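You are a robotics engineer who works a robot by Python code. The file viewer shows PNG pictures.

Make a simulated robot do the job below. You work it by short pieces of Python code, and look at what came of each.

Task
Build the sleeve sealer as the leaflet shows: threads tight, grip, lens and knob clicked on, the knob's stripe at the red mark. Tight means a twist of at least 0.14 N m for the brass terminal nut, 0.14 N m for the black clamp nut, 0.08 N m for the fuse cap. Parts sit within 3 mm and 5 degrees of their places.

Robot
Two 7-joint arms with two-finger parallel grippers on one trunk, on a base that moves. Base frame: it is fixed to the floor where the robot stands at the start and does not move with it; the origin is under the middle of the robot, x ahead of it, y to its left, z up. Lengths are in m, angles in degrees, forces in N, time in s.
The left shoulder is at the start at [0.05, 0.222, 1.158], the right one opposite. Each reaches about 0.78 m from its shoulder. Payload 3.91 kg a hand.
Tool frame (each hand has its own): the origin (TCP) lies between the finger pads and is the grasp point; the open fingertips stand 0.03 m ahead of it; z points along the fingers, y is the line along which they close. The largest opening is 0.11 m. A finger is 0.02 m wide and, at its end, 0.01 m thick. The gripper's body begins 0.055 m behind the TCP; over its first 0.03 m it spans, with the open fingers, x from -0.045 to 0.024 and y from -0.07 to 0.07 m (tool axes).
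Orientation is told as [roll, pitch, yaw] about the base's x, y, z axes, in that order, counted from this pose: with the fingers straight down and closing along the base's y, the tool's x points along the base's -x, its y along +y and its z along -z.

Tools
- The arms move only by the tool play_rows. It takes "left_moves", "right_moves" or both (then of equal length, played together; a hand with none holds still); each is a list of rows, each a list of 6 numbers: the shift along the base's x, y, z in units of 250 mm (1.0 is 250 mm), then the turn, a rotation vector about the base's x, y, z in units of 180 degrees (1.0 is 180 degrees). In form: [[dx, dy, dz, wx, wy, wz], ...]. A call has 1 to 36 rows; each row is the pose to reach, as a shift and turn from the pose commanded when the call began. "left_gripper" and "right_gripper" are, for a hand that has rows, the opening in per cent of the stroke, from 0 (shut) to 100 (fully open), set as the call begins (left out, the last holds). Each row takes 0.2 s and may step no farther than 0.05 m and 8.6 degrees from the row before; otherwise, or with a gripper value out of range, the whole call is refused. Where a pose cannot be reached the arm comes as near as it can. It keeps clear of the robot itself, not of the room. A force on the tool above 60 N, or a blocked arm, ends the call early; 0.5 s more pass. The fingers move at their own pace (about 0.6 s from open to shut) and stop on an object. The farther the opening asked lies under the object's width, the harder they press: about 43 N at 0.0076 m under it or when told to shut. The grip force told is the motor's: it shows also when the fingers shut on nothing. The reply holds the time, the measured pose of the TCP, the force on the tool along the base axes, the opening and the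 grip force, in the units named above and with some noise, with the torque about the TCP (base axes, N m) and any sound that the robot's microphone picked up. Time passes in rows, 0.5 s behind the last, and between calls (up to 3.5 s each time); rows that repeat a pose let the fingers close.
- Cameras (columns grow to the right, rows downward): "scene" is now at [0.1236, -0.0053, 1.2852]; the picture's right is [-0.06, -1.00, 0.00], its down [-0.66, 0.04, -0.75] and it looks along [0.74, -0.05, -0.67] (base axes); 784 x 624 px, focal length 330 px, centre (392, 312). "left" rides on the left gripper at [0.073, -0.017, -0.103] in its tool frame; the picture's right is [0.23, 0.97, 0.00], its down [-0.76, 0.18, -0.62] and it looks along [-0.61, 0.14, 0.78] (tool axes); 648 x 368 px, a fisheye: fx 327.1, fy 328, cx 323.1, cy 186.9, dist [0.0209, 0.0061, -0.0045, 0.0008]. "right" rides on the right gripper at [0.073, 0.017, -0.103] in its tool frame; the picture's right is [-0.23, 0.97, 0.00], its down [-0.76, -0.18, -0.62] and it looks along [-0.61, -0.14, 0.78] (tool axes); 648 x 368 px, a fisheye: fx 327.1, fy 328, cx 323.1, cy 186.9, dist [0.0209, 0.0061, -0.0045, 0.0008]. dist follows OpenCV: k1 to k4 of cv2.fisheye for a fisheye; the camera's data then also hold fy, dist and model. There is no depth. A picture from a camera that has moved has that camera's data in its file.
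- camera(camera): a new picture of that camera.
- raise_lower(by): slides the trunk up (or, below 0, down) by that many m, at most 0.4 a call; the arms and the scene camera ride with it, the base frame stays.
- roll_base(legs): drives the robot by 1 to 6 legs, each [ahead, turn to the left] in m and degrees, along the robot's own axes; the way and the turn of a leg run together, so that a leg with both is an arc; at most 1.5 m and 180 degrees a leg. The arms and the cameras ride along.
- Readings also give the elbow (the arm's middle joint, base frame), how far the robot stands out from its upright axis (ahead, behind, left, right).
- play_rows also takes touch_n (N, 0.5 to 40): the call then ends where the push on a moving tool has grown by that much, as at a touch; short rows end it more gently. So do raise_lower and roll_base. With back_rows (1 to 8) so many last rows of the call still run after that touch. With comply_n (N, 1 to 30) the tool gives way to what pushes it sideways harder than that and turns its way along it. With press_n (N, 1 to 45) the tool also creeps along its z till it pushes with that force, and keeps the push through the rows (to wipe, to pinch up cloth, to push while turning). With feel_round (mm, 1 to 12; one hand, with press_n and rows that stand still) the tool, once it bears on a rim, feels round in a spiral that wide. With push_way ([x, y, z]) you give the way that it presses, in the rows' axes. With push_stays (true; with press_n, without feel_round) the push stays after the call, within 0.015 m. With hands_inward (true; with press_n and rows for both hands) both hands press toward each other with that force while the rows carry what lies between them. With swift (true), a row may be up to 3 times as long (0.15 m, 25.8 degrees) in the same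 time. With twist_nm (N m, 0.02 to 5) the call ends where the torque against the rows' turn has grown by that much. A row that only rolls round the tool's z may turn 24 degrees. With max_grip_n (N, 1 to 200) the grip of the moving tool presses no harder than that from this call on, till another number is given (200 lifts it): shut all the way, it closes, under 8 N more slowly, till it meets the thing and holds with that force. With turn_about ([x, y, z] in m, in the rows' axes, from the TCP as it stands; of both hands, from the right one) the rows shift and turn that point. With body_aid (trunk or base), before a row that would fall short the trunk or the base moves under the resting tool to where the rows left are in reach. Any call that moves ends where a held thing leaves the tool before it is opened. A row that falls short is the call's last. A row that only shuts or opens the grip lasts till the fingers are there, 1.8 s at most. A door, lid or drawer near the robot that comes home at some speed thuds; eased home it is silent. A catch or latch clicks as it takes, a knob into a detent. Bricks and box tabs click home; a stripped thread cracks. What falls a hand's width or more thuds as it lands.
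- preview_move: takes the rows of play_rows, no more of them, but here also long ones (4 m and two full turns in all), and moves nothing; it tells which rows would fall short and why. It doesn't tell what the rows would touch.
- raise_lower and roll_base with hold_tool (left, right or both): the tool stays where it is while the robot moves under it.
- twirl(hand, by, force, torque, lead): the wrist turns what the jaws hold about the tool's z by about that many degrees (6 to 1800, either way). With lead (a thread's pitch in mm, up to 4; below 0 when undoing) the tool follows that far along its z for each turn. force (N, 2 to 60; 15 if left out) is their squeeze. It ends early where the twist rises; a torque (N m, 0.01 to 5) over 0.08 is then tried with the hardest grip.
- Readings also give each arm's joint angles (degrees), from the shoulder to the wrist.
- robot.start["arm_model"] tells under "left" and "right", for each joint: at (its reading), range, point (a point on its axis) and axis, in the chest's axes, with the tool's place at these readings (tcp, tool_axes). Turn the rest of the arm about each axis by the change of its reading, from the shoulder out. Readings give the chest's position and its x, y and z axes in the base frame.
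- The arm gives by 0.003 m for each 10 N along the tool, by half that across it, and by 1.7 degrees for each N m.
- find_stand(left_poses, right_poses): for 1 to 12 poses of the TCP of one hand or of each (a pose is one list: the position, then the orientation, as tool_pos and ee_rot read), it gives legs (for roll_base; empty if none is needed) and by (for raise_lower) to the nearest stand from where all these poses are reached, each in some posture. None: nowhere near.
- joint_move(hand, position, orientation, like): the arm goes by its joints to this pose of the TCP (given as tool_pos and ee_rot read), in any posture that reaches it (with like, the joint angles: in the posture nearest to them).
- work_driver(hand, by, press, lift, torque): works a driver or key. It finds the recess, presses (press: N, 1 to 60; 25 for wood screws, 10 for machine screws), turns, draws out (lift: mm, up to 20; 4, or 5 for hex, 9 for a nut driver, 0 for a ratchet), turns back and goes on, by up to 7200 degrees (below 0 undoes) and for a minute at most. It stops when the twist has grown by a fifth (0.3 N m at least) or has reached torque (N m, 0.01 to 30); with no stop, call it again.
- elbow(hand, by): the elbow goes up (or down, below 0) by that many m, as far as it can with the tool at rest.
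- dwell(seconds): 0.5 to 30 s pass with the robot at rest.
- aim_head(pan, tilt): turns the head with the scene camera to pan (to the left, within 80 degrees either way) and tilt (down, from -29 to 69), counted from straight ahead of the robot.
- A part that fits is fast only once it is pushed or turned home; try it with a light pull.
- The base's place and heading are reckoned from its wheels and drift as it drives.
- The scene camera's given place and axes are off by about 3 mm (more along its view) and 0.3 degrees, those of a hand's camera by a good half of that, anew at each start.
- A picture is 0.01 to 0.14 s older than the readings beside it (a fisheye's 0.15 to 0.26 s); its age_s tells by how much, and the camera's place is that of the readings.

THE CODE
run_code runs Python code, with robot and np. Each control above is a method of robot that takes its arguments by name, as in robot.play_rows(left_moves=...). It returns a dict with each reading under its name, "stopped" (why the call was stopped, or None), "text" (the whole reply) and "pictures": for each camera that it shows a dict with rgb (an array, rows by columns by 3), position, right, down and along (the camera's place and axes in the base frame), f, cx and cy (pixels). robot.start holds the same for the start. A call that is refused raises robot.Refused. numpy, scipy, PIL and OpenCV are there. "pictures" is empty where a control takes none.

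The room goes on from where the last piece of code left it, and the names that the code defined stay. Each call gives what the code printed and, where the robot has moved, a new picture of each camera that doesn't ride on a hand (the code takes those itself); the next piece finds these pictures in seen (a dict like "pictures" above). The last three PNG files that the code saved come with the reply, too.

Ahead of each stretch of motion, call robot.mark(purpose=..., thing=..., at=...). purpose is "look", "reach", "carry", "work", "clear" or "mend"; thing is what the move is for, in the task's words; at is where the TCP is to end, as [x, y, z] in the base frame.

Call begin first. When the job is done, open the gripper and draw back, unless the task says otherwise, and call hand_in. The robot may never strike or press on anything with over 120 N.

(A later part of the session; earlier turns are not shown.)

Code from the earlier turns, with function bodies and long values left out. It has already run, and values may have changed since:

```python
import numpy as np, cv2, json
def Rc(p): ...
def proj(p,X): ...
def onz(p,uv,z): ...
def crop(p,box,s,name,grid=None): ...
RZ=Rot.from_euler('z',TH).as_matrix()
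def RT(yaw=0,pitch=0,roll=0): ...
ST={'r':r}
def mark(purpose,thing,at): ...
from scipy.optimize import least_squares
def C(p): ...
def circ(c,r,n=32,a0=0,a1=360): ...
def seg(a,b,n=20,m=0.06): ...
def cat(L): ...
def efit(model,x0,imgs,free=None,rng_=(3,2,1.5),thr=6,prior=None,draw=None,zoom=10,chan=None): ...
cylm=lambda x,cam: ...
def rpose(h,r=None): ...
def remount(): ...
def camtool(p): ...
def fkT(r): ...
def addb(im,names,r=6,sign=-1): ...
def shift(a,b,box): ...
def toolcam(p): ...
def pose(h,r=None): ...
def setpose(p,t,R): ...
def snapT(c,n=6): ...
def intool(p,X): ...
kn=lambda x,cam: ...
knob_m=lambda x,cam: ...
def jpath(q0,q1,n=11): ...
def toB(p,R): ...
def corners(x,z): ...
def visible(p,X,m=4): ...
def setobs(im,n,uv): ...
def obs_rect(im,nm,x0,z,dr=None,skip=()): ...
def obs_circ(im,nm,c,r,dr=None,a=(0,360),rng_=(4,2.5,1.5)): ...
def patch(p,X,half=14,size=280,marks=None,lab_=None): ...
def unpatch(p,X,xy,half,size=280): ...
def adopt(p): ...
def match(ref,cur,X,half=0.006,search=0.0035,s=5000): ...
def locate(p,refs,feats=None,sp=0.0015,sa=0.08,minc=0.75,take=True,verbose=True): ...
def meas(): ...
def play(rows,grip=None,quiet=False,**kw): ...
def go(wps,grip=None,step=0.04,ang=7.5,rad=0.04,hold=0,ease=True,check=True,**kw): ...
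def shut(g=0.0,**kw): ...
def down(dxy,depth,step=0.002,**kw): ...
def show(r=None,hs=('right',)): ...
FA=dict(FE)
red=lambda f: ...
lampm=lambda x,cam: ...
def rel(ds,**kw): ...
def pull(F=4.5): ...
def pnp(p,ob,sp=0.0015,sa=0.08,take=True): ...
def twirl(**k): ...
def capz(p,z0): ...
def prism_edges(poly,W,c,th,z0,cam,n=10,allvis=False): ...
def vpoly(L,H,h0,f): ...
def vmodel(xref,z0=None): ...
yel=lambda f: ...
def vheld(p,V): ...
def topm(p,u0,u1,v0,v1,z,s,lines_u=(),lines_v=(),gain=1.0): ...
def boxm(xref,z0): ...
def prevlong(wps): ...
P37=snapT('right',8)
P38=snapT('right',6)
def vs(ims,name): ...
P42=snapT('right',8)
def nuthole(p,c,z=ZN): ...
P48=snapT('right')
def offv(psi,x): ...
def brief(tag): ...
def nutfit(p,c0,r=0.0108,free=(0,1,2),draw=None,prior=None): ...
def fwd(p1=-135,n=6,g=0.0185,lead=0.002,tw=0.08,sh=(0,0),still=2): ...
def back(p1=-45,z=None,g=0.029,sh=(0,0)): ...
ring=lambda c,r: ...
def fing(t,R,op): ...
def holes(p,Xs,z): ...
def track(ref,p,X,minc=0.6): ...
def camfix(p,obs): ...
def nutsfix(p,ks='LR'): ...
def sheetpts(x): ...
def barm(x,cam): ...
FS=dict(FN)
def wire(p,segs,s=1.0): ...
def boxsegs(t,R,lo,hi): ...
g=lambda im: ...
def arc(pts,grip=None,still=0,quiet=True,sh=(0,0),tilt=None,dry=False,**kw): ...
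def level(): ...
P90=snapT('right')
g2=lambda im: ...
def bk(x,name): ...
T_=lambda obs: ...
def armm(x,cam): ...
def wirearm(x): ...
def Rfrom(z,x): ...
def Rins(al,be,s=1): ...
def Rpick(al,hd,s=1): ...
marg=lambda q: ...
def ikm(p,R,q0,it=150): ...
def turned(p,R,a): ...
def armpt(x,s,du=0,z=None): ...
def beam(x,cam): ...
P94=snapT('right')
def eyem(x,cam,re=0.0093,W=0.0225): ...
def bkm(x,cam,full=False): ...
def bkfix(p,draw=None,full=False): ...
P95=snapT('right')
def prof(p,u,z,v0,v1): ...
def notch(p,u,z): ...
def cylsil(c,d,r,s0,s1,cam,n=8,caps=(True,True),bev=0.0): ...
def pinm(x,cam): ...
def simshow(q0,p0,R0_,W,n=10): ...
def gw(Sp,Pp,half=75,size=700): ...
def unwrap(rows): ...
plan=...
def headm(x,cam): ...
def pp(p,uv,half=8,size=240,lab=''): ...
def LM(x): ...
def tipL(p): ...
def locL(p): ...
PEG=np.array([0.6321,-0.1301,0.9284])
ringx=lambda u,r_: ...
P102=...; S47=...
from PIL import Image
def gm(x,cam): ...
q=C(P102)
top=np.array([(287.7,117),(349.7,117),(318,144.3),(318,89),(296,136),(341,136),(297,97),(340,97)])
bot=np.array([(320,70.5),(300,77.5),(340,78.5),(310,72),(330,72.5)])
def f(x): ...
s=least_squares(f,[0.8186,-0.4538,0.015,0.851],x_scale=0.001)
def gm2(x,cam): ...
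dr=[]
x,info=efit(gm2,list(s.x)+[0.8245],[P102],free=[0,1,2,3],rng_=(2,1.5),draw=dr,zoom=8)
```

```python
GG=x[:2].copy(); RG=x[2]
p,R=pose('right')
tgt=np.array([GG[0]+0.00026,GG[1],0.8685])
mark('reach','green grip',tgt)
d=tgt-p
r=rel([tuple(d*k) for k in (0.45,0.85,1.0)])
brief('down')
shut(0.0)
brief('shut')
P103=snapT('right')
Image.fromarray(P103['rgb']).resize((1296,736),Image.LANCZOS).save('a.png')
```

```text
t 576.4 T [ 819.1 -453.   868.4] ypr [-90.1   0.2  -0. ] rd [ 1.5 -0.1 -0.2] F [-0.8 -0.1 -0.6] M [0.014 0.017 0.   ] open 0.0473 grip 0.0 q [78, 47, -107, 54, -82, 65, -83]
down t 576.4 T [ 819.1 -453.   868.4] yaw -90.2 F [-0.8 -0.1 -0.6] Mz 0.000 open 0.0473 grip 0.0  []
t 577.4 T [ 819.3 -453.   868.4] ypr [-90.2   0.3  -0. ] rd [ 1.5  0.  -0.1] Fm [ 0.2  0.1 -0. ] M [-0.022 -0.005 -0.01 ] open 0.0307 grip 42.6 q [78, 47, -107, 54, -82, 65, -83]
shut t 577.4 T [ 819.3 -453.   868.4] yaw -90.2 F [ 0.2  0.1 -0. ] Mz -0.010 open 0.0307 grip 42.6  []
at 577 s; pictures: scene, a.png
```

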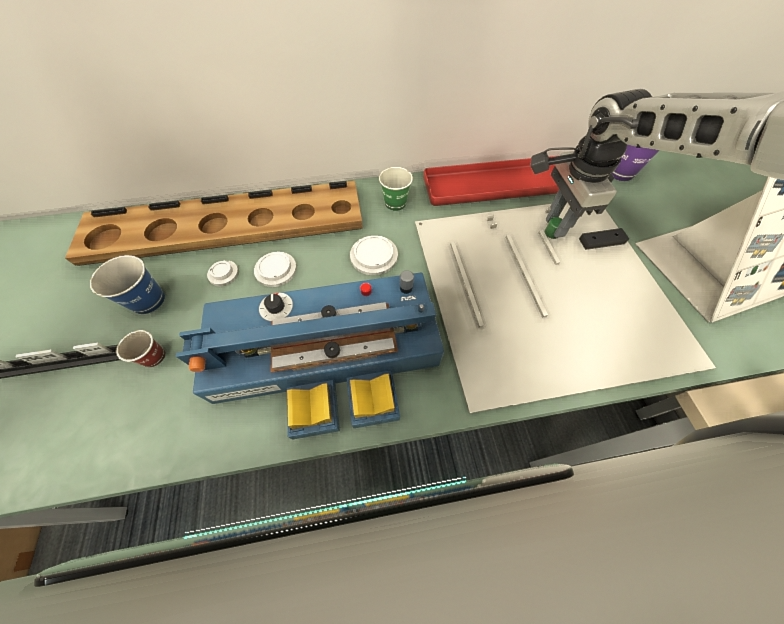

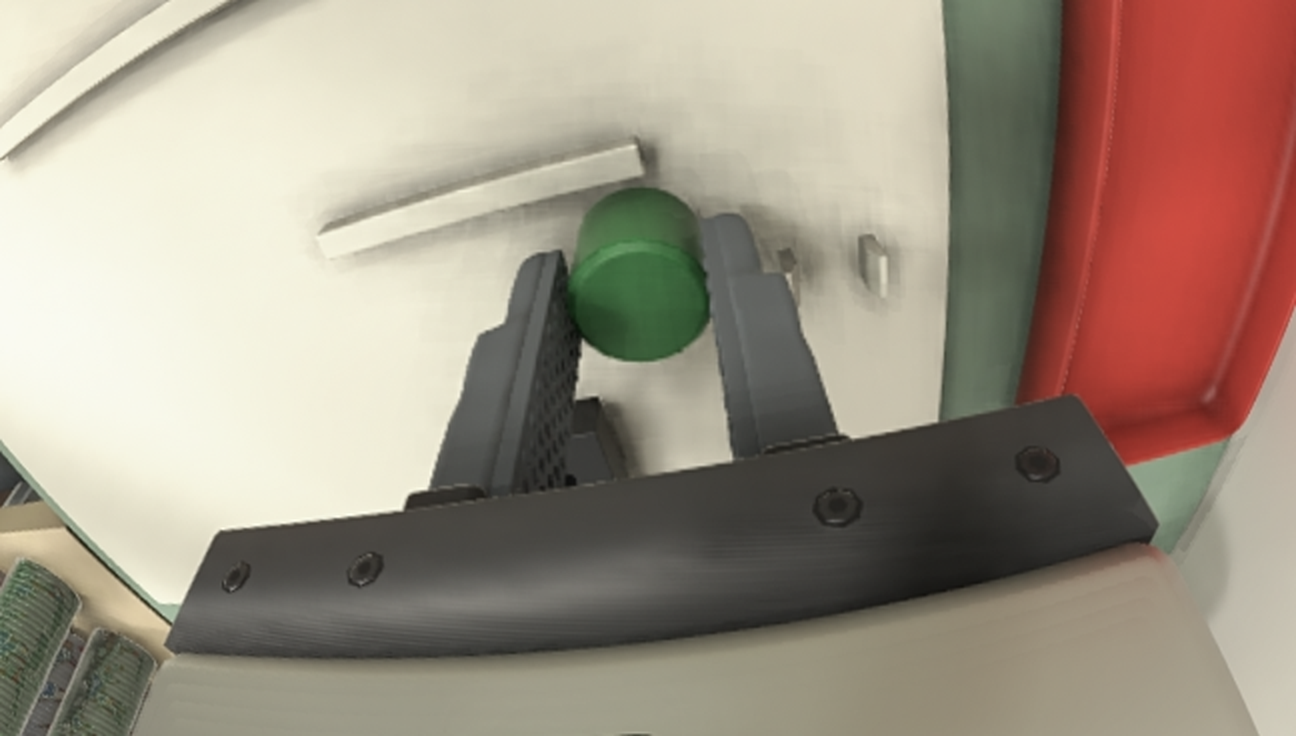

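```python
dr=[]
x2,info=efit(gm2,[GG[0],GG[1],0.0158,0.852,0.8245],[P103],free=[0,1,3,4],rng_=(2.5,1.5),draw=dr,zoom=8,prior=[1,1,1,1,1])
print((x2*1000).round(2),info)
x3,info=efit(gm2,[GG[0],GG[1],0.0158,0.852,0.8245],[P103],free=[0,1,2,3],rng_=(2.5,1.5),draw=dr,zoom=8)
print((x3*1000).round(2),info)
x4,info=efit(gm2,[GG[0],GG[1],0.0158,0.852,0.8245],[P102,P103],free=[0,1,2,3,4],rng_=(2.5,1.5))
print((x4*1000).round(2),info)
Image.fromarray(np.hstack(dr)).save('a.png')
for xx in (x2,x3,x4): print((intool(P103,[xx[0],xx[1],xx[4]])*1000).round(2))
print(PEG)
for yaw in (-90,):
    h=np.array([PEG[0],PEG[1],1.012])
    try:
        rows=plan('right',[(np.array([0.819,-0.453,0.93]),RT(yaw)),(np.array([0.74,-0.31,1.02]),RT(yaw)),(h,RT(yaw))],0.04,7.5,None,0.04,True)
        print(len(rows),robot.preview_move(right_moves=rows)['text'])
    except Exception as e: print(e)
```

```text
[ 819.21 -453.45   15.8   852.84  825.79] (33, 0.12)
code182:3: RuntimeWarning: invalid value encountered in arccos
  d=d/np.linalg.norm(d); w=cam-c; w=w-d*(w@d); L=np.linalg.norm(w); w/=L; b=np.cross(d,w); a0=np.arccos(r/L); out=[]
[ 819.05 -453.94   15.86  852.14  824.5 ] (21, 0.18)
[ 819.5  -450.13   15.22  857.99  832.26] (70, 0.29)
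[-0.29 -0.04 42.6 ]
[-0.77 -0.21 43.89]
[ 3.01  0.23 36.11]
[ 0.6321 -0.1301  0.9284]
14 every row is in reach
at 577 s; pictures: scene, a.png
```

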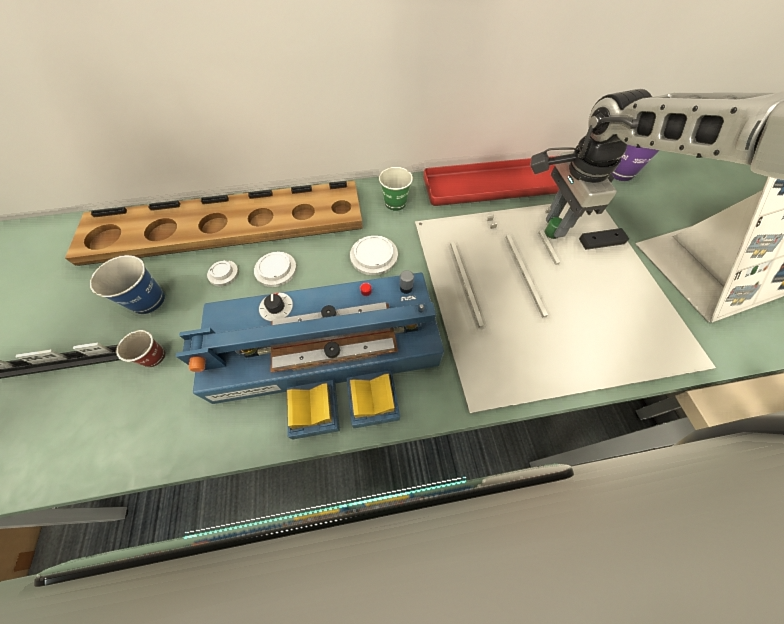

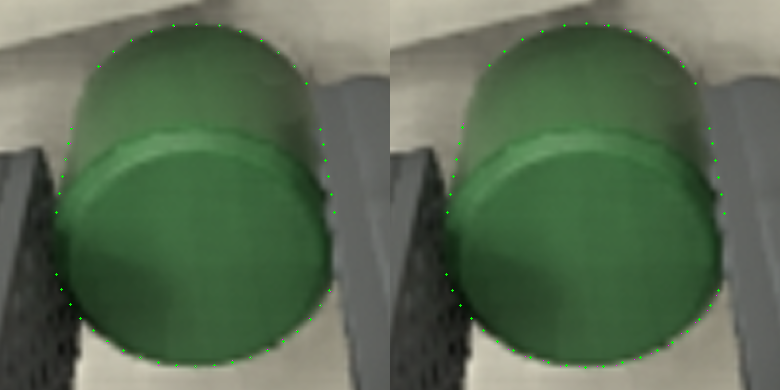

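```python
HOLD=np.array([-0.0004,-0.00015,0.0435])
h=np.array([PEG[0],PEG[1],1.012])
mark('carry','green grip',[PEG[0],PEG[1],0.972])
r=go([(np.array([0.819,-0.453,0.93]),RT(-90)),(np.array([0.74,-0.31,1.02]),RT(-90)),(h,RT(-90))],hold=1)
brief('hover')
P104=snapT('right'); S48=snapT('scene')
Image.fromarray(P104['rgb']).resize((1296,736),Image.LANCZOS).save('a.png')
```

```text
t 580.6 T [ 633.1 -130.7 1012.2] ypr [-90.    0.   -0.1] rd [ 0.5 -0.2  0.1] F [ 0.6  0.1 -0.9] M [ 0.021  0.047 -0.01 ] open 0.0307 grip 43.1 q [98, 35, -104, 123, -89, 79, -3]
hover t 580.6 T [ 633.1 -130.7 1012.2] yaw -90.0 F [ 0.6  0.1 -0.9] Mz -0.010 open 0.0307 grip 43.1  []
at 581 s; pictures: scene, a.png
```

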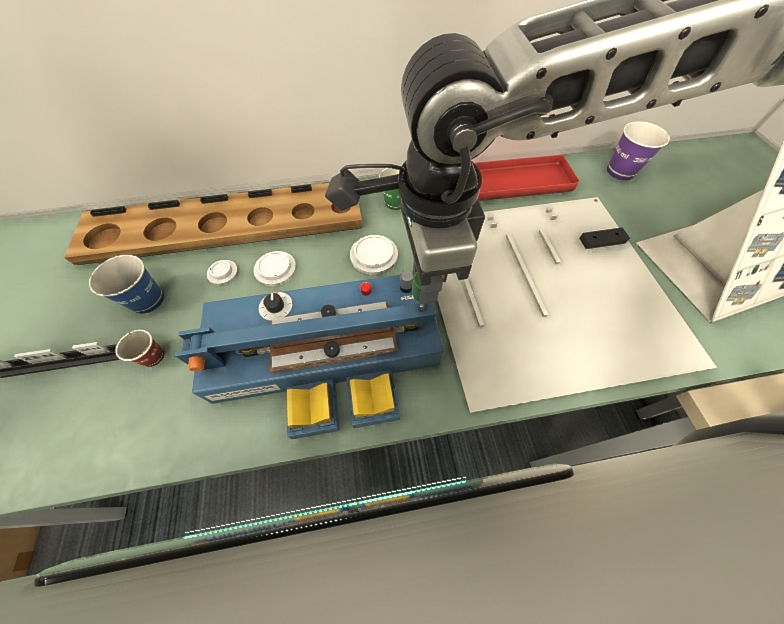

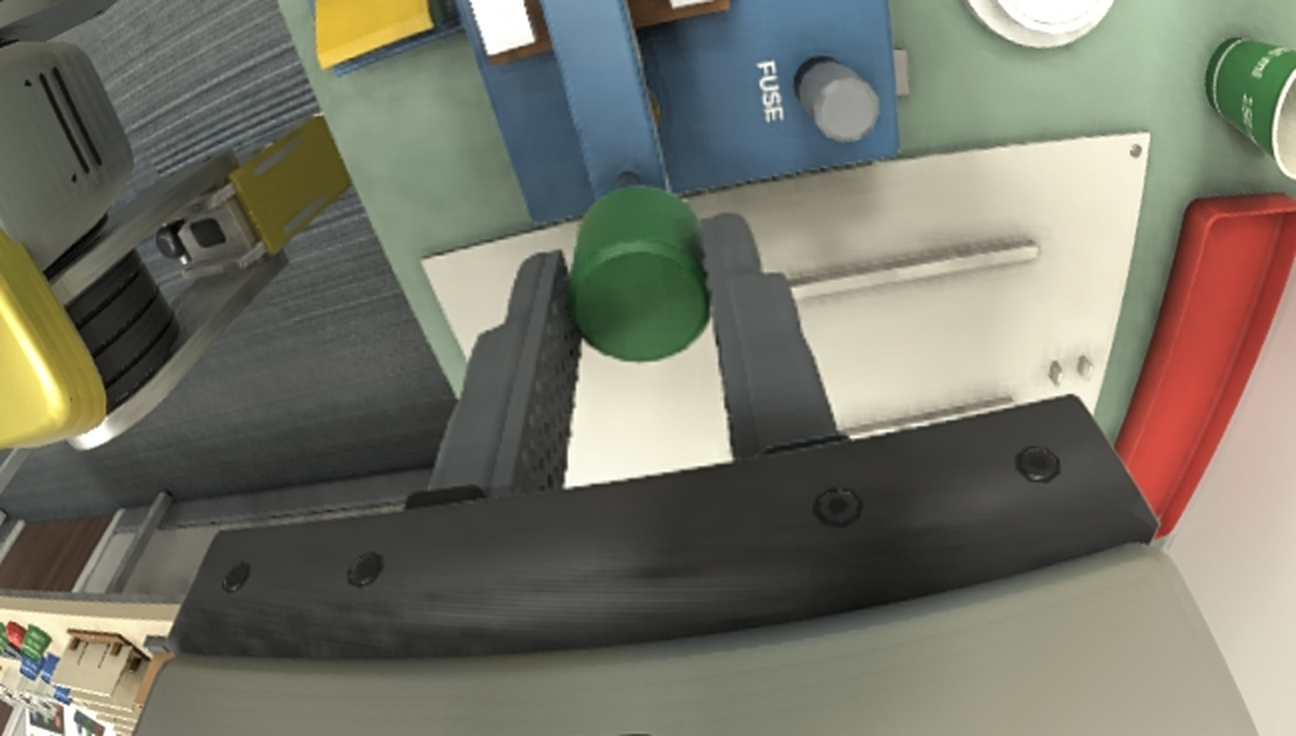

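```python
print([k for k in FS],[k for k in FA])
try:
    print(locate(P104,[P37,P38,P42,P48,P90,P94,P95],{**FS,**FA},minc=0.55,take=False))
except Exception as e: print('ERR',e)
P=np.array(PEG)
mk=[P,P+[0,0,0.0095]]+list(circ(P,0.004,12)[0])
a=patch(P104,P,24,600,mk); b=patch(P104,P,24,600)
c=patch(S48,P,18,600,[P,P+[0,0,0.0095]]); d=patch(S47,P,18,600,[P,P+[0,0,0.0095]])
Image.fromarray(np.vstack([np.hstack([a,b]),np.hstack([c,d])])).save('a.png')
```

```text
['lidhole', 'matbl', 'vb1', 'vb2', 'vb3', 'lamp', 'hFl', 'hBl'] ['red', 'tickL', 'tickR', 'tickL2', 'tickR2', 'fusetxt', 'lamp', 'fusehole', 'deckbl', 'deckfr', 'deckbr', 'deckfl', 'tabL', 'tabR', 'postR', 'postL', 'matfl', 'matfr', 'rBfl', 'rBfr', 'rBbl', 'rBbr', 'rFfl', 'rFfr', 'rFbl', 'rFbr', 'sh1', 'sh2', 'sh3', 'sh4', 'sh5', 'sh6', 'b1a', 'b1b', 'b1c', 'b2a', 'b2b', 'b2c', 'n1', 'n2', 'br1', 'br2', 'shfl', 'shfr', 'blkA', 'blkB', 'blkD', 'pinhead', 'griptop', 'elR', 'stick', 'stick2', 'lidhole', 'matbl', 'vb1', 'vb2', 'vb3', 'rack']
locate: shift [ 0.94  0.48 -2.11] sd [0.41 0.69 0.55] res {'matbl': 0.5, 'fusetxt': 0.5, 'tabR': 6.5, 'matfl': 0.3}
None
at 581 s; pictures: a.png
```

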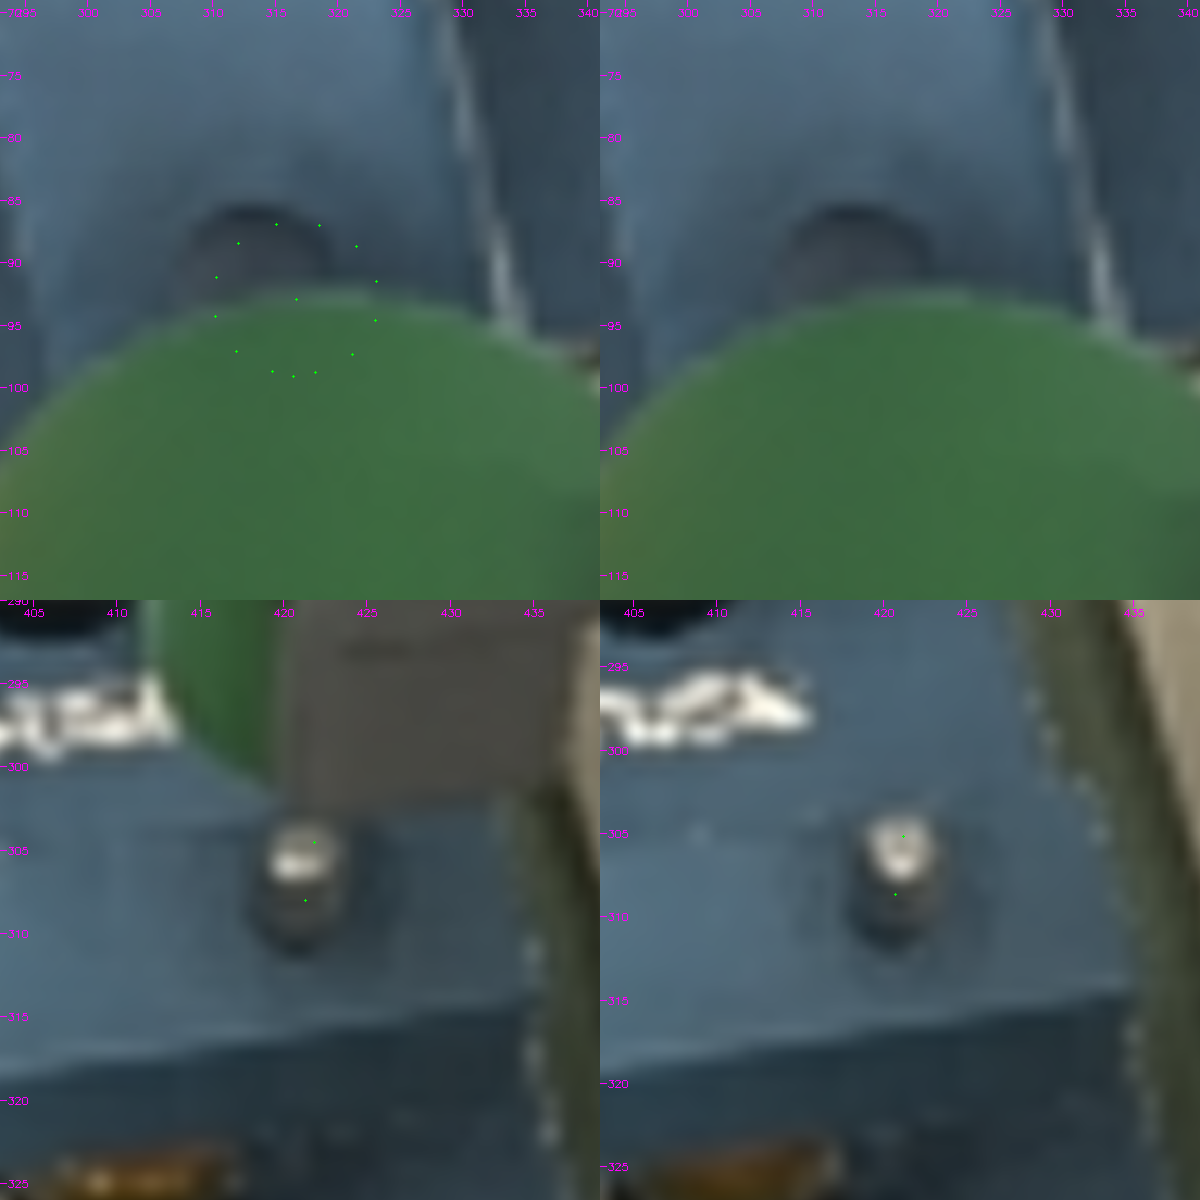

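```python
def pm(x,cam):
    c=np.array([x[0],x[1],0.]); w=cam-c; a=np.degrees(np.arctan2(w[1],w[0]))
    return circ((x[0],x[1],x[3]),x[2],14,a-65,a+75)
for nm,pp in (('located',P104),('read',{k:v for k,v in P104.items() if k!='dy'})):
    q=C(pp); c0=onz(q,(313.3,91.7),0.9284); dr=[]
    xx,info=efit(pm,[c0[0],c0[1],0.004,0.9284],[pp],free=[0,1],rng_=(1.5,1.5),thr=2,draw=dr,zoom=20)
    tc=q['position']
    # tool pose belonging to this camera pose
    Rcam=np.c_[q['right'],q['down'],q['along']]; R0=np.c_[P104['right'],P104['down'],P104['along']]
    dR=Rcam@R0.T; tp=tc+dR@(P104['tool'][0]-P104['position']); tR=dR@P104['tool'][1]
    ax=tp+tR@HOLD
    print(nm,(c0*1000).round(2),(xx*1000).round(2),info,'tool',(tp*1000).round(2),'grip bottom',(ax*1000).round(2),'delta',((np.array([xx[0],xx[1],0.9284])-ax)*1000).round(2))
Image.fromarray(dr[0]).save('a.png')
qs=C(S48)
print('scene peg top',onz(qs,(421.1,304.8),0.938),'foot',onz(qs,(420.7,308.7),0.9284))
qs=C(S47)
print('scene47 peg top',onz(qs,(421.1,305.7),0.938),'foot',onz(qs,(420.5,309.4),0.9284))
dr=[]
p0=P104['tool'][0]+P104['tool'][1]@HOLD
pp={k:v for k,v in P104.items() if k!='dy'}
x5,info=efit(gm2,[p0[0],p0[1],0.0158,p0[2]+0.0275,p0[2]],[pp],free=[0,1,3,4],rng_=(2.5,1.5),draw=dr,zoom=8)
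print((x5*1000).round(2),info,(intool(P104,[x5[0],x5[1],x5[4]])*1000).round(2))
Image.fromarray(dr[0]).save('b.png')
```

```text
located [ 630.33 -128.87  928.4 ] [ 630.53 -128.71    4.    928.4 ] (14, 0.11) tool [ 635.92 -129.99 1011.1 ] grip bottom [ 635.95 -130.42  967.6 ] delta [ -5.43   1.71 -39.2 ]
read [ 629.03 -130.31  928.4 ] [ 629.24 -130.1     4.    928.4 ] (14, 0.09) tool [ 634.92 -130.53 1013.26] grip bottom [ 634.93 -131.    969.76] delta [ -5.68   0.89 -41.36]
scene peg top [ 0.6317697  -0.12898955  0.938     ] foot [ 0.63116282 -0.12900702  0.9284    ]
scene47 peg top [ 0.63120947 -0.1297812   0.938     ] foot [ 0.63092362 -0.12959059  0.9284    ]
[ 633.03 -130.86   15.8   997.01  968.68] (29, 0.25) [-0.13 -0.   43.52]
at 581 s; pictures: a.png, b.png
```

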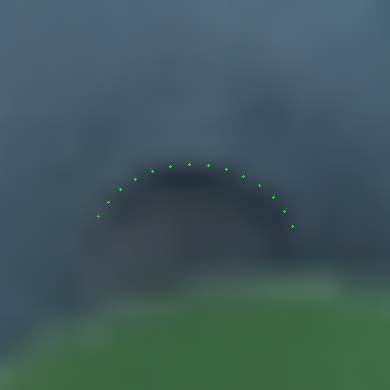

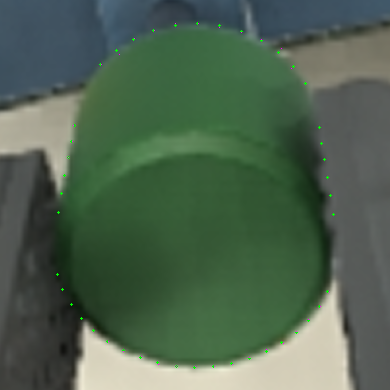

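```python
q=C(P104); L=[]
for k,v in list(globals().items()):
    if k.startswith('P') and k[1:].isdigit() and isinstance(v,dict) and 'position' in v and k!='P104':
        try: c=C(v)
        except Exception: continue
        L.append((np.linalg.norm(c['position']-q['position']),np.degrees(np.arccos(np.clip(c['along']@q['along'],-1,1))),k,'dy' in v))
L.sort(key=lambda a:a[0]+a[1]*0.003)
for l in L[:14]: print(round(l[0],3),round(l[1]),l[2],l[3])
refs=[globals()[l[2]] for l in L[:14] if l[3]]
pp={k:v for k,v in P104.items() if k!='dy'}
locate(pp,refs,{**FS,**FA},minc=0.6,take=False)
im=cv2.resize(P104['rgb'],None,fx=2,fy=2,interpolation=cv2.INTER_CUBIC)
for n,X in {**FS,**FA}.items():
    uv=proj(C(pp),np.array(X,float))
    if 0<uv[0]<648 and 0<uv[1]<368:
        a=tuple((uv*2+0.5).round().astype(int).tolist()); cv2.circle(im,a,2,(255,0,255),-1); cv2.putText(im,n,(a[0]+4,a[1]),0,0.4,(255,0,255),1)
Image.fromarray(im).save('a.png')
```

```text
0.097 0 P37 False
0.072 11 P47 False
0.072 11 P48 False
0.11 0 P38 False
0.083 10 P50 False
0.09 8 P54 False
0.085 11 P49 False
0.14 0 P94 False
0.093 17 P55 False
0.147 0 P81 False
0.149 0 P82 False
0.149 0 P68 False
0.149 0 P83 False
0.15 0 P84 False
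locate: too few []
at 581 s; pictures: a.png
```

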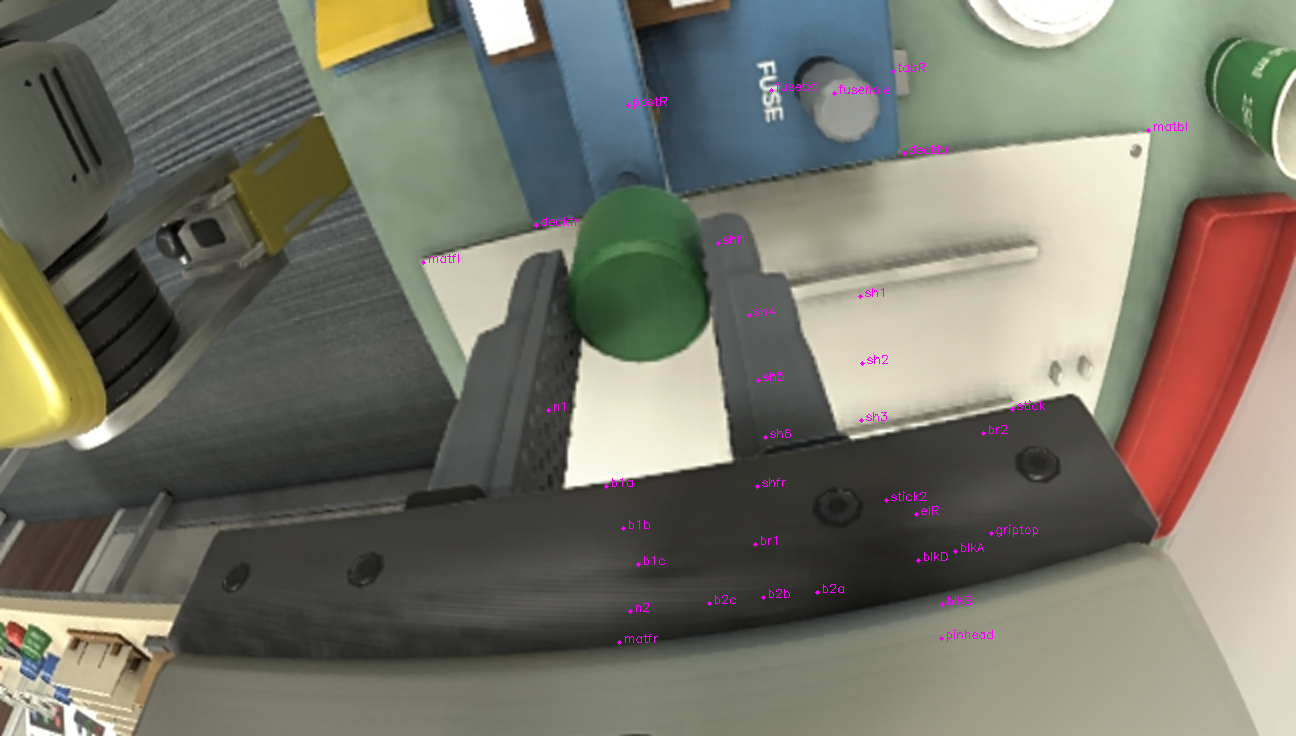

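```python
q=C(P104)
F2={n:{**FS,**FA}[n] for n in ('fusetxt','matbl','matfl','stick','lidhole')}
F2.update(deckfr=onz(q,(266.5,111.5),0.8804),deckbr=onz(q,(449,77),0.8804),cap=onz(q,(421,54),0.915),st1=onz(q,(513,124),0.835),shc=onz(q,(246,31),0.892),vbc=onz(q,(160,33),0.85),g1=onz(q,(535,185),0.832))
for ref in ('P37','P38','P47','P48','P50','P54','P94','P81','P90','P95'):
    pp={k:v for k,v in P104.items() if k!='dy'}
    print(ref,end=' '); locate(pp,[globals()[ref]],F2,minc=0.7,take=False)
# beam edges
def bm(x,cam):
    return cat([seg(np.array([x[0]+s*x[1]/2,-0.125,x[2]]),np.array([x[0]+s*x[1]/2+x[3],-0.085,x[2]]),10) for s in (-1,1)])
pp={k:v for k,v in P104.items() if k!='dy'}; dr=[]
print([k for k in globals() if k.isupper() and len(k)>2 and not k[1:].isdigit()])
for w in (0.022,0.024):
    xb,info=efit(bm,[0.6295,w,0.9284,0.],[pp],free=[0,1,3],rng_=(2.5,1.5),thr=3,draw=dr,zoom=6); print((xb*1000).round(2),info)
Image.fromarray(dr[-1]).save('a.png')
```

```text
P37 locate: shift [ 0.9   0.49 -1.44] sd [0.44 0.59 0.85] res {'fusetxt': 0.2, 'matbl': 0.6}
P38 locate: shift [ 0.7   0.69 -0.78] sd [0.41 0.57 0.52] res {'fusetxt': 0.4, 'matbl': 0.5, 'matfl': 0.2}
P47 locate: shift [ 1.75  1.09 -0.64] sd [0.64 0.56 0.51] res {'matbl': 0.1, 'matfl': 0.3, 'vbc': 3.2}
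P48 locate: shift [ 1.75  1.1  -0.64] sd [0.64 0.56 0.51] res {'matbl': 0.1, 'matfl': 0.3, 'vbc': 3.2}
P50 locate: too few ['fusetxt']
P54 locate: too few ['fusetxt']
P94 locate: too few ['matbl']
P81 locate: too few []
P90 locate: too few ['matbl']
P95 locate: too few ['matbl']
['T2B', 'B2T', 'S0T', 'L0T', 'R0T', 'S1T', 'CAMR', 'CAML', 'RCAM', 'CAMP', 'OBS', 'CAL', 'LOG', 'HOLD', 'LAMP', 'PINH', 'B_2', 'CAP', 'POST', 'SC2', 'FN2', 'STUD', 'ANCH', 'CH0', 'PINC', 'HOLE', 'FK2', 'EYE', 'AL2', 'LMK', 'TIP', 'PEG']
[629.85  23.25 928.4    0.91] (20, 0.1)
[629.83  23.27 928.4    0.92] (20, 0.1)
at 581 s; pictures: a.png
```

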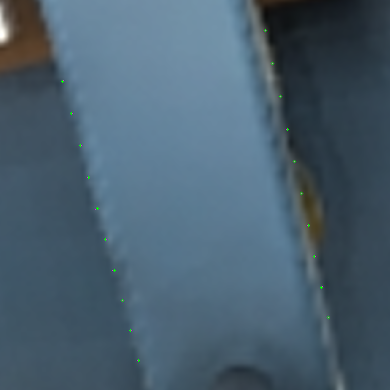

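```python
d=np.array([-0.00355,0.0011,-0.026])
r=rel([tuple(d*np.array([0.7,0.7,0.45])),tuple(d*np.array([1,1,0.87])),tuple(d),tuple(d)])
brief('near')
P105=snapT('right'); S49=snapT('scene')
ref={k:v for k,v in P104.items() if k!='dy'}
qq=C(ref)
F3=dict(fusetxt=onz(qq,(384,45.5),0.8804),deckfr=onz(qq,(266.5,111.5),0.8804),deckbr=onz(qq,(449,77),0.8804),cap=onz(qq,(421,54),0.915),st1=onz(qq,(513,124),0.835),shc=onz(qq,(246,31),0.892),vbc=onz(qq,(160,33),0.85),matbl=onz(qq,(574,65.5),0.8245),matfl=onz(qq,(211,129),0.8245),bar=onz(qq,(244,27),0.899),brass=onz(qq,(328,53),0.895))
pp=dict(P105); locate(pp,[ref],F3,minc=0.7,take=False)
xb2,info=efit(bm,[0.62985,0.02326,0.9284,0.0009],[pp],free=[0,1,3],rng_=(2.5,1.5),thr=3); print((xb2*1000).round(2),info)
sh=C(pp)['position']-C(P105)['position']
print('axis',((P105['tool'][0]+P105['tool'][1]@np.array([-0.0002,-0.0001,0.0435])+sh)*1000).round(2),'peg 629.3,-130.1')
Image.fromarray(P105['rgb']).resize((1296,736),Image.LANCZOS).save('a.png')
```

```text
t 581.5 T [ 629.5 -129.6  985.9] ypr [-90.    0.   -0.1] rd [-0.9 -0.5 -0.9] F [-0.6  0.6 -0.3] M [0.002 0.01  0.01 ] open 0.0307 grip 42.9 q [95, 34, -106, 123, -94, 76, -2]
near t 581.5 T [ 629.5 -129.6  985.9] yaw -89.9 F [-0.6  0.6 -0.3] Mz 0.010 open 0.0307 grip 42.9  []
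locate: shift [-0.55 -0.42  1.33] sd [0.34 0.34 0.32] res {'fusetxt': 0.1, 'st1': 0.2, 'shc': 0.1, 'vbc': 0.4, 'matbl': 0.2, 'matfl': 0.2, 'bar': 0.3, 'brass': 3.4}
[629.85  22.97 928.4    0.48] (19, 0.2)
axis [ 628.71 -130.24  943.73] peg 629.3,-130.1
at 582 s; pictures: scene, a.png
```

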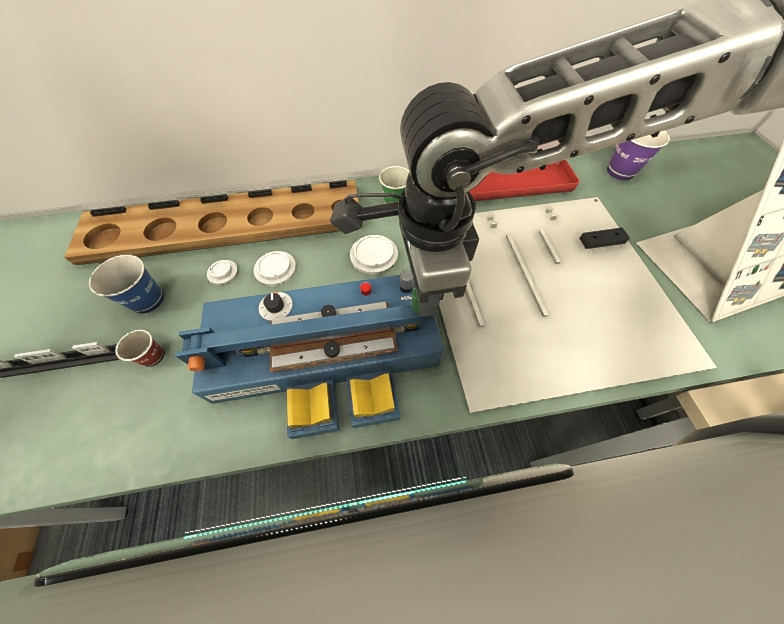

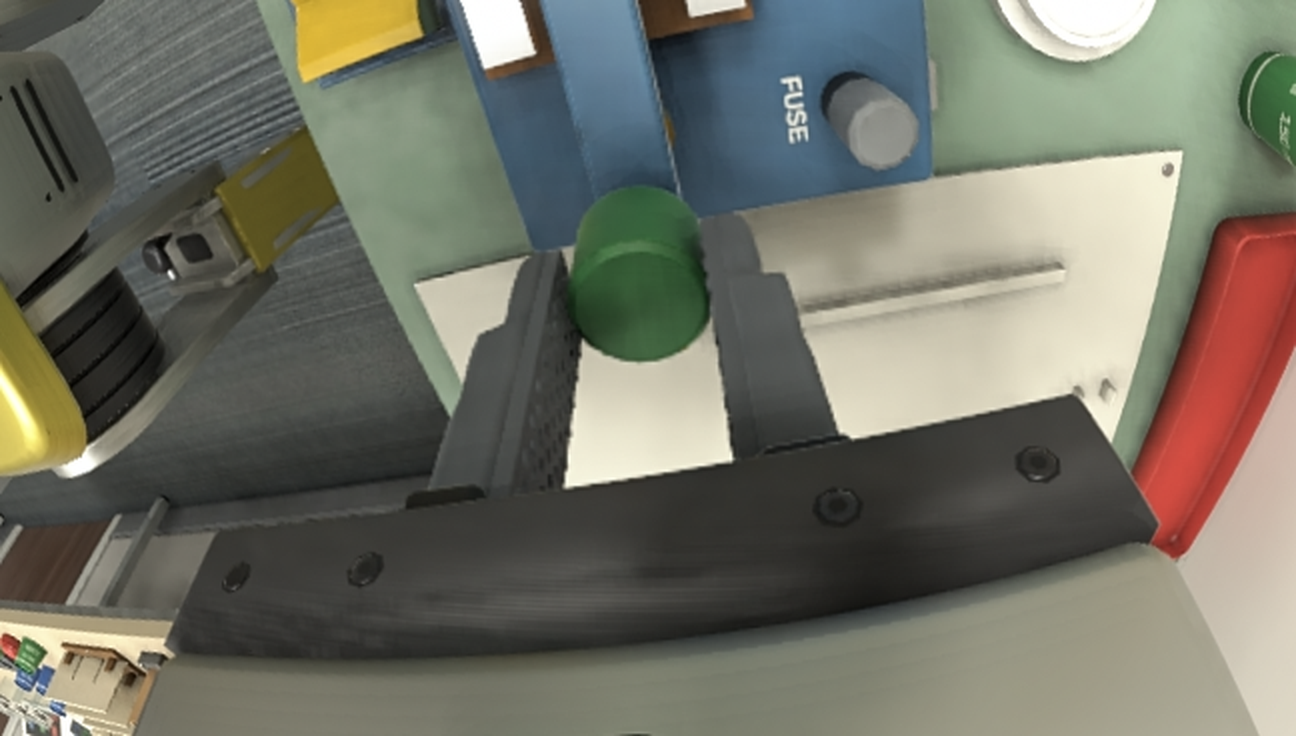

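```python
z0=pose('right')[0][2]
r=rel([(0.00055,0.00045,-0.003)]+[(0.00055,0.00045,-z) for z in (0.006,0.009,0.0115,0.0135,0.015,0.0165)],touch_n=4)
brief('touch'); print(r['text'][:900])
P106=snapT('right')
pp=dict(P106); locate(pp,[ref,P105],F3,minc=0.7,take=False)
sh=C(pp)['position']-C(P106)['position']
print('axis',((P106['tool'][0]+P106['tool'][1]@np.array([-0.0002,-0.0001,0.0435])+sh)*1000).round(2),'sunk',(z0-pose('right')[0][2])*1000)
Image.fromarray(P106['rgb']).resize((1296,736),Image.LANCZOS).save('a.png')
```

```text
t 583.3 T [ 630.5 -127.7  973.4] ypr [-89.9   0.2  -0.1] rd [0.5 0.4 0.2] F [-0.7  0.5  1.1] M [-0.063 -0.006  0.02 ] open 0.0307 grip 43.2 q [94, 34, -107, 122, -95, 76, -2]
STOPPED: stopped in row 6 (right hand): the force on the tool changed by as much as was asked; the commanded pose now lies on the row's line, as far along as the tool got
  > heard: snap
  > stopped in row 6 (right hand): the force on the tool changed by as much as was asked; the commanded pose now lies on the row's line, as far along as the tool got
touch t 583.3 T [ 630.5 -127.7  973.4] yaw -89.9 F [-0.7  0.5  1.1] Mz 0.020 open 0.0307 grip 43.2 STOP stopped in row 6 (right hand): the force on the tool changed by as much as was asked; the  []
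t: 583.3
left_tool_pos: [0.5064, 0.4814, 1.1995]
left_ee_rot: [-0.1, 0.0, 12.5]
left_force: [0.4, 0.4, 0.8]
left_wrist_torque: [0.0, 0.0, 0.0]
left_opening: 0.11
left_grasp_force: 0.0
left_joint angles: [160.4, 85.1, -129.4, 115.6, -71.0, 115.3, -147.1]
left_elbow: [0.2569, 0.553, 1.2594]
right_tool_pos: [0.6436, 0.0134, 0.9736]
right_ee_rot: [-0.1, -0.2, -77.4]
right_force: [-0.8, 0.3, 1.1]
right_wrist_torque: [-0.06, -0.02, 0.02]
right_opening: 0.0307
right_grasp_force: 43.2
right_joint angles: [93.7, 33.6, -107.2, 122.1, -95.4, 75.7, -1.6]
right_elbow: [0.6764, -0.2651, 1.2372]
right joints allow a turn about the tool's z of: [170.0, -170.0]
trunk travel left (down, up): [-0.469, 0.013]
robot x, y, heading: [0.2992, 0.0299, 12.6]
stands out: [0.39, 0.293, 0.58, 0.436]
chest position: [0.296, 0.0322, 1.2268]
chest axes: [[0.9764, 0.2159, 0.0002], [-0.2159, 0.9764, 0.0], [-0.0002, 0.0, 
locate: shift [-0.39 -0.39 -0.8 ] sd [0.3  0.31 0.3 ] res {'fusetxt': 1.4, 'st1': 0.3, 'shc': 0.2, 'vbc': 0.5, 'matbl': 0.1, 'matfl': 0.1, 'bar': 0.0, 'brass': 3.2}
axis [ 629.98 -128.42  929.09] sunk 12.516186348194957
at 583 s; pictures: scene, a.png
```

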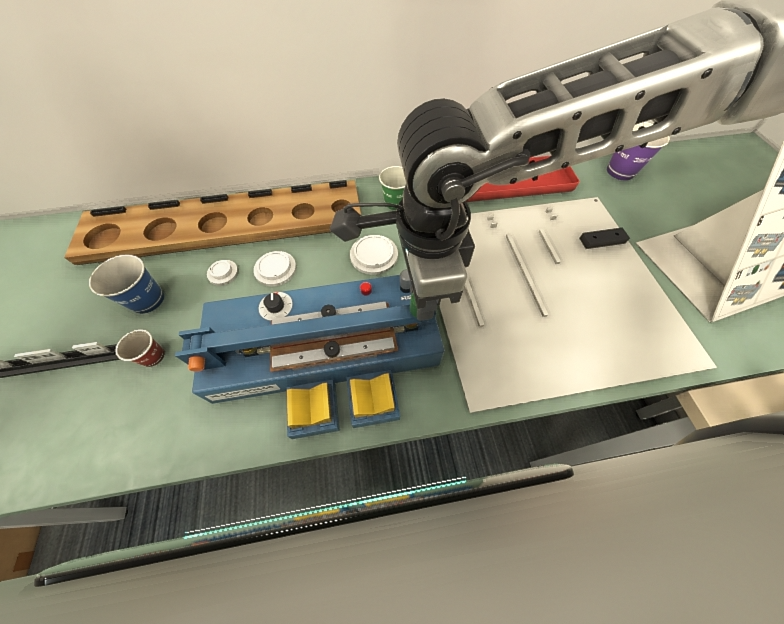

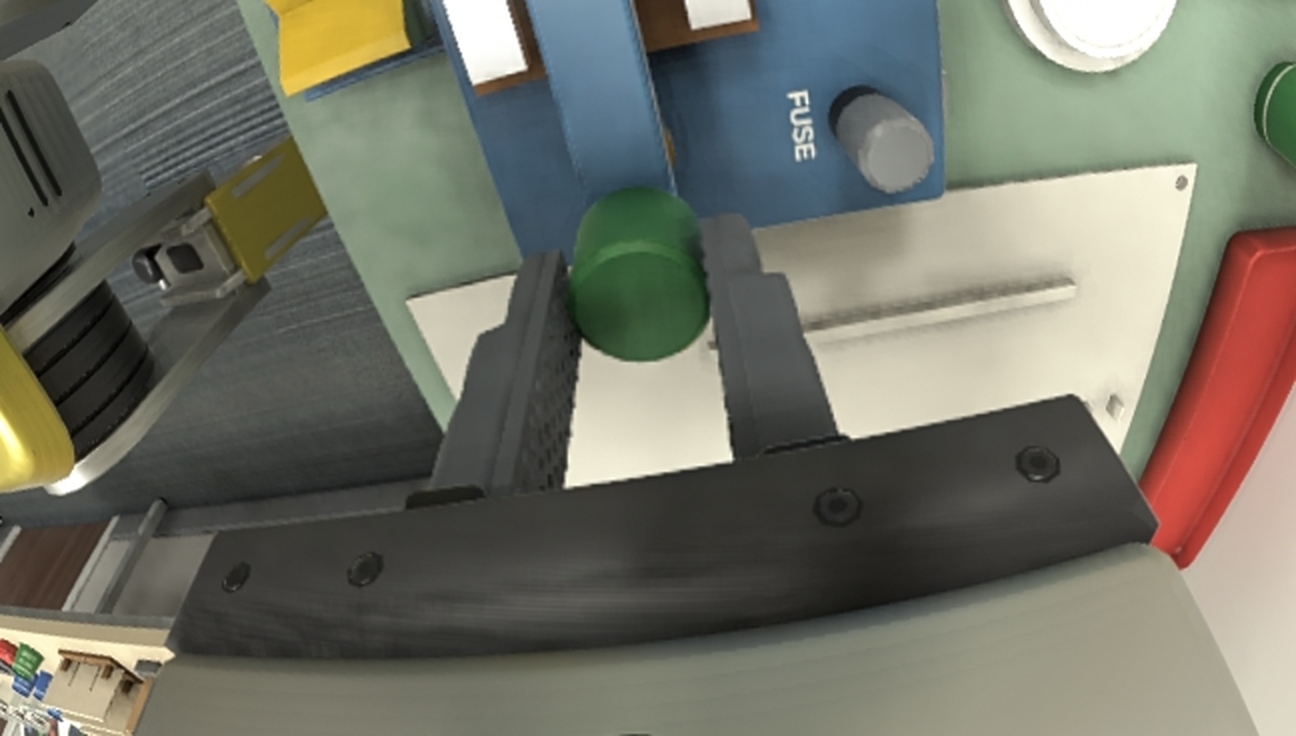

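```python
S50=snapT('scene')
pS,_=pose('right')
mark('work','green grip',pS+[0,0,-0.001])
r=rel([(0,0,-0.002),(0,0,-0.0035),(0,0,-0.0035),(0,0,-0.0035)])
brief('press'); 
P107=snapT('right')
r=rel([(0,0,0.004),(0,0,0.0075),(0,0,0.0075),(0,0,0.0075),(0,0,0.0075)])
brief('pull')
P108=snapT('right'); S51=snapT('scene')
box=(370,285,450,345)
Image.fromarray(np.hstack([crop(s,box,8,'t.png',10) for s in (S50,S51)])).save('a.png')
Image.fromarray(np.hstack([crop(s,(220,0,400,130),3,'t.png',20) for s in (P106,P107,P108)])).save('b.png')
import os; os.remove('t.png')
```

```text
t 584.2 T [ 630.7 -128.1  973.3] ypr [-89.9   0.   -0.1] rd [ 0.2  0.4 -0.1] Fm [-0.3 -0.6  7.6] M [0.053 0.009 0.04 ] open 0.0307 grip 43.2 q [94, 34, -107, 122, -96, 76, -2]
press t 584.2 T [ 630.7 -128.1  973.3] yaw -89.9 F [-0.3 -0.6  7.6] Mz 0.040 open 0.0307 grip 43.2  []
t 585.3 T [ 630.6 -128.2  980.5] ypr [-89.9   0.4  -0.2] rd [-0.4 -0.6 -2.6] Fm [ 0.2  1.8 -3.1] M [-0.397 -0.034 -0.03 ] open 0.0307 grip 43.4 q [94, 34, -107, 122, -95, 77, -2]
pull t 585.3 T [ 630.6 -128.2  980.5] yaw -89.9 F [ 0.2  1.8 -3.1] Mz -0.030 open 0.0307 grip 43.4  []
at 585 s; pictures: scene, a.png, b.png
```

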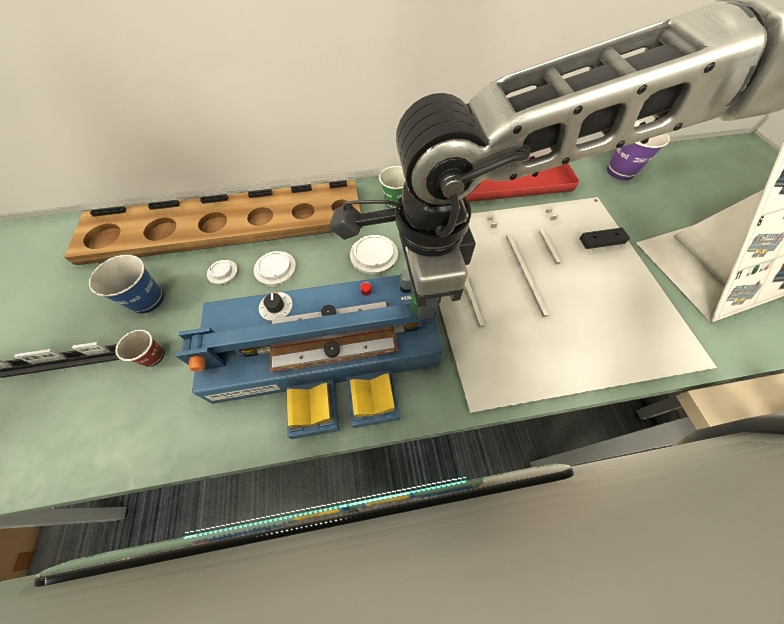

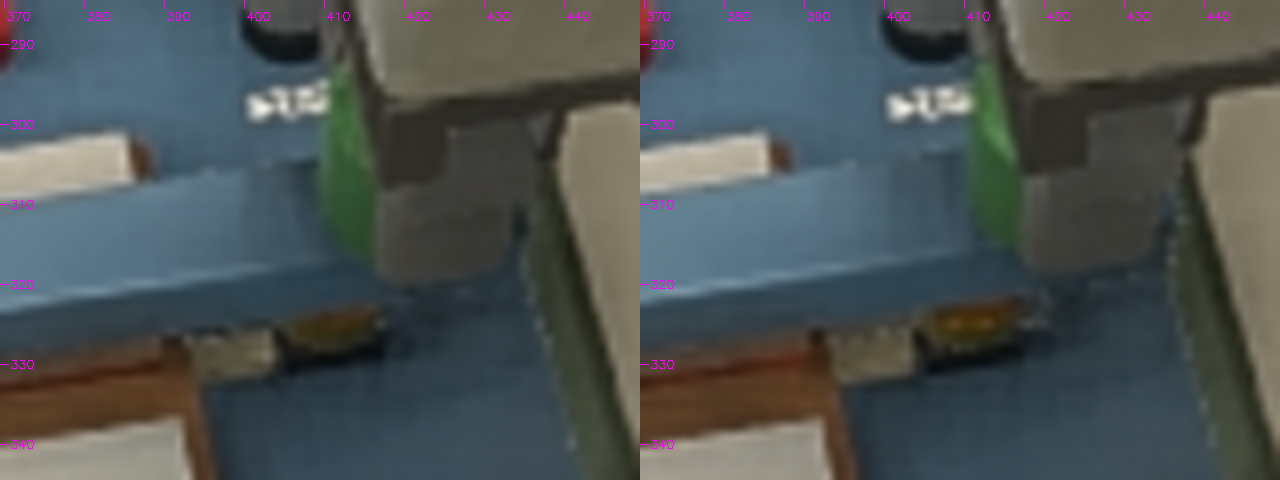

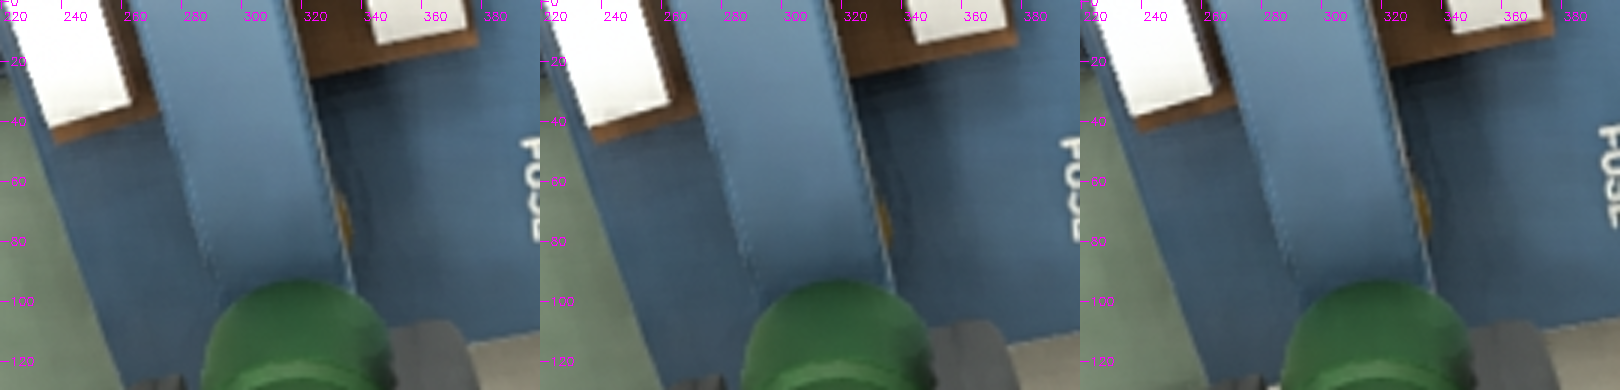

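```python
mark('work','green grip',pS)
r=rel([(0,0,-0.0028),(0,0,-0.004),(0,0,-0.004)])
brief('back')
f=(RZ.T@np.array(ST['r'].get('right_mean force',ST['r']['right_force'])))
print(f)
end=np.array([0.625,-0.235,1.10])
print(robot.preview_move(right_moves=plan('right',[(np.array([0.6305,-0.128,1.04]),RT(-90)),(end,RT(-90))],0.04,7.5,None,0.03,True))['text'])
```

```text
t 586.2 T [ 630.5 -128.3  976.2] ypr [-89.9   0.3  -0.2] rd [-1.3 -1.2 -2.3] F [ 0.3  0.6 -1.6] M [-0.073 -0.004 -0.03 ] open 0.0307 grip 42.7 q [94, 34, -107, 122, -95, 76, -2]
back t 586.2 T [ 630.5 -128.3  976.2] yaw -89.9 F [ 0.3  0.6 -1.6] Mz -0.030 open 0.0307 grip 42.7  []
[ 0.34788362  0.63951309 -1.6       ]
every row is in reach
at 586 s; pictures: scene
```

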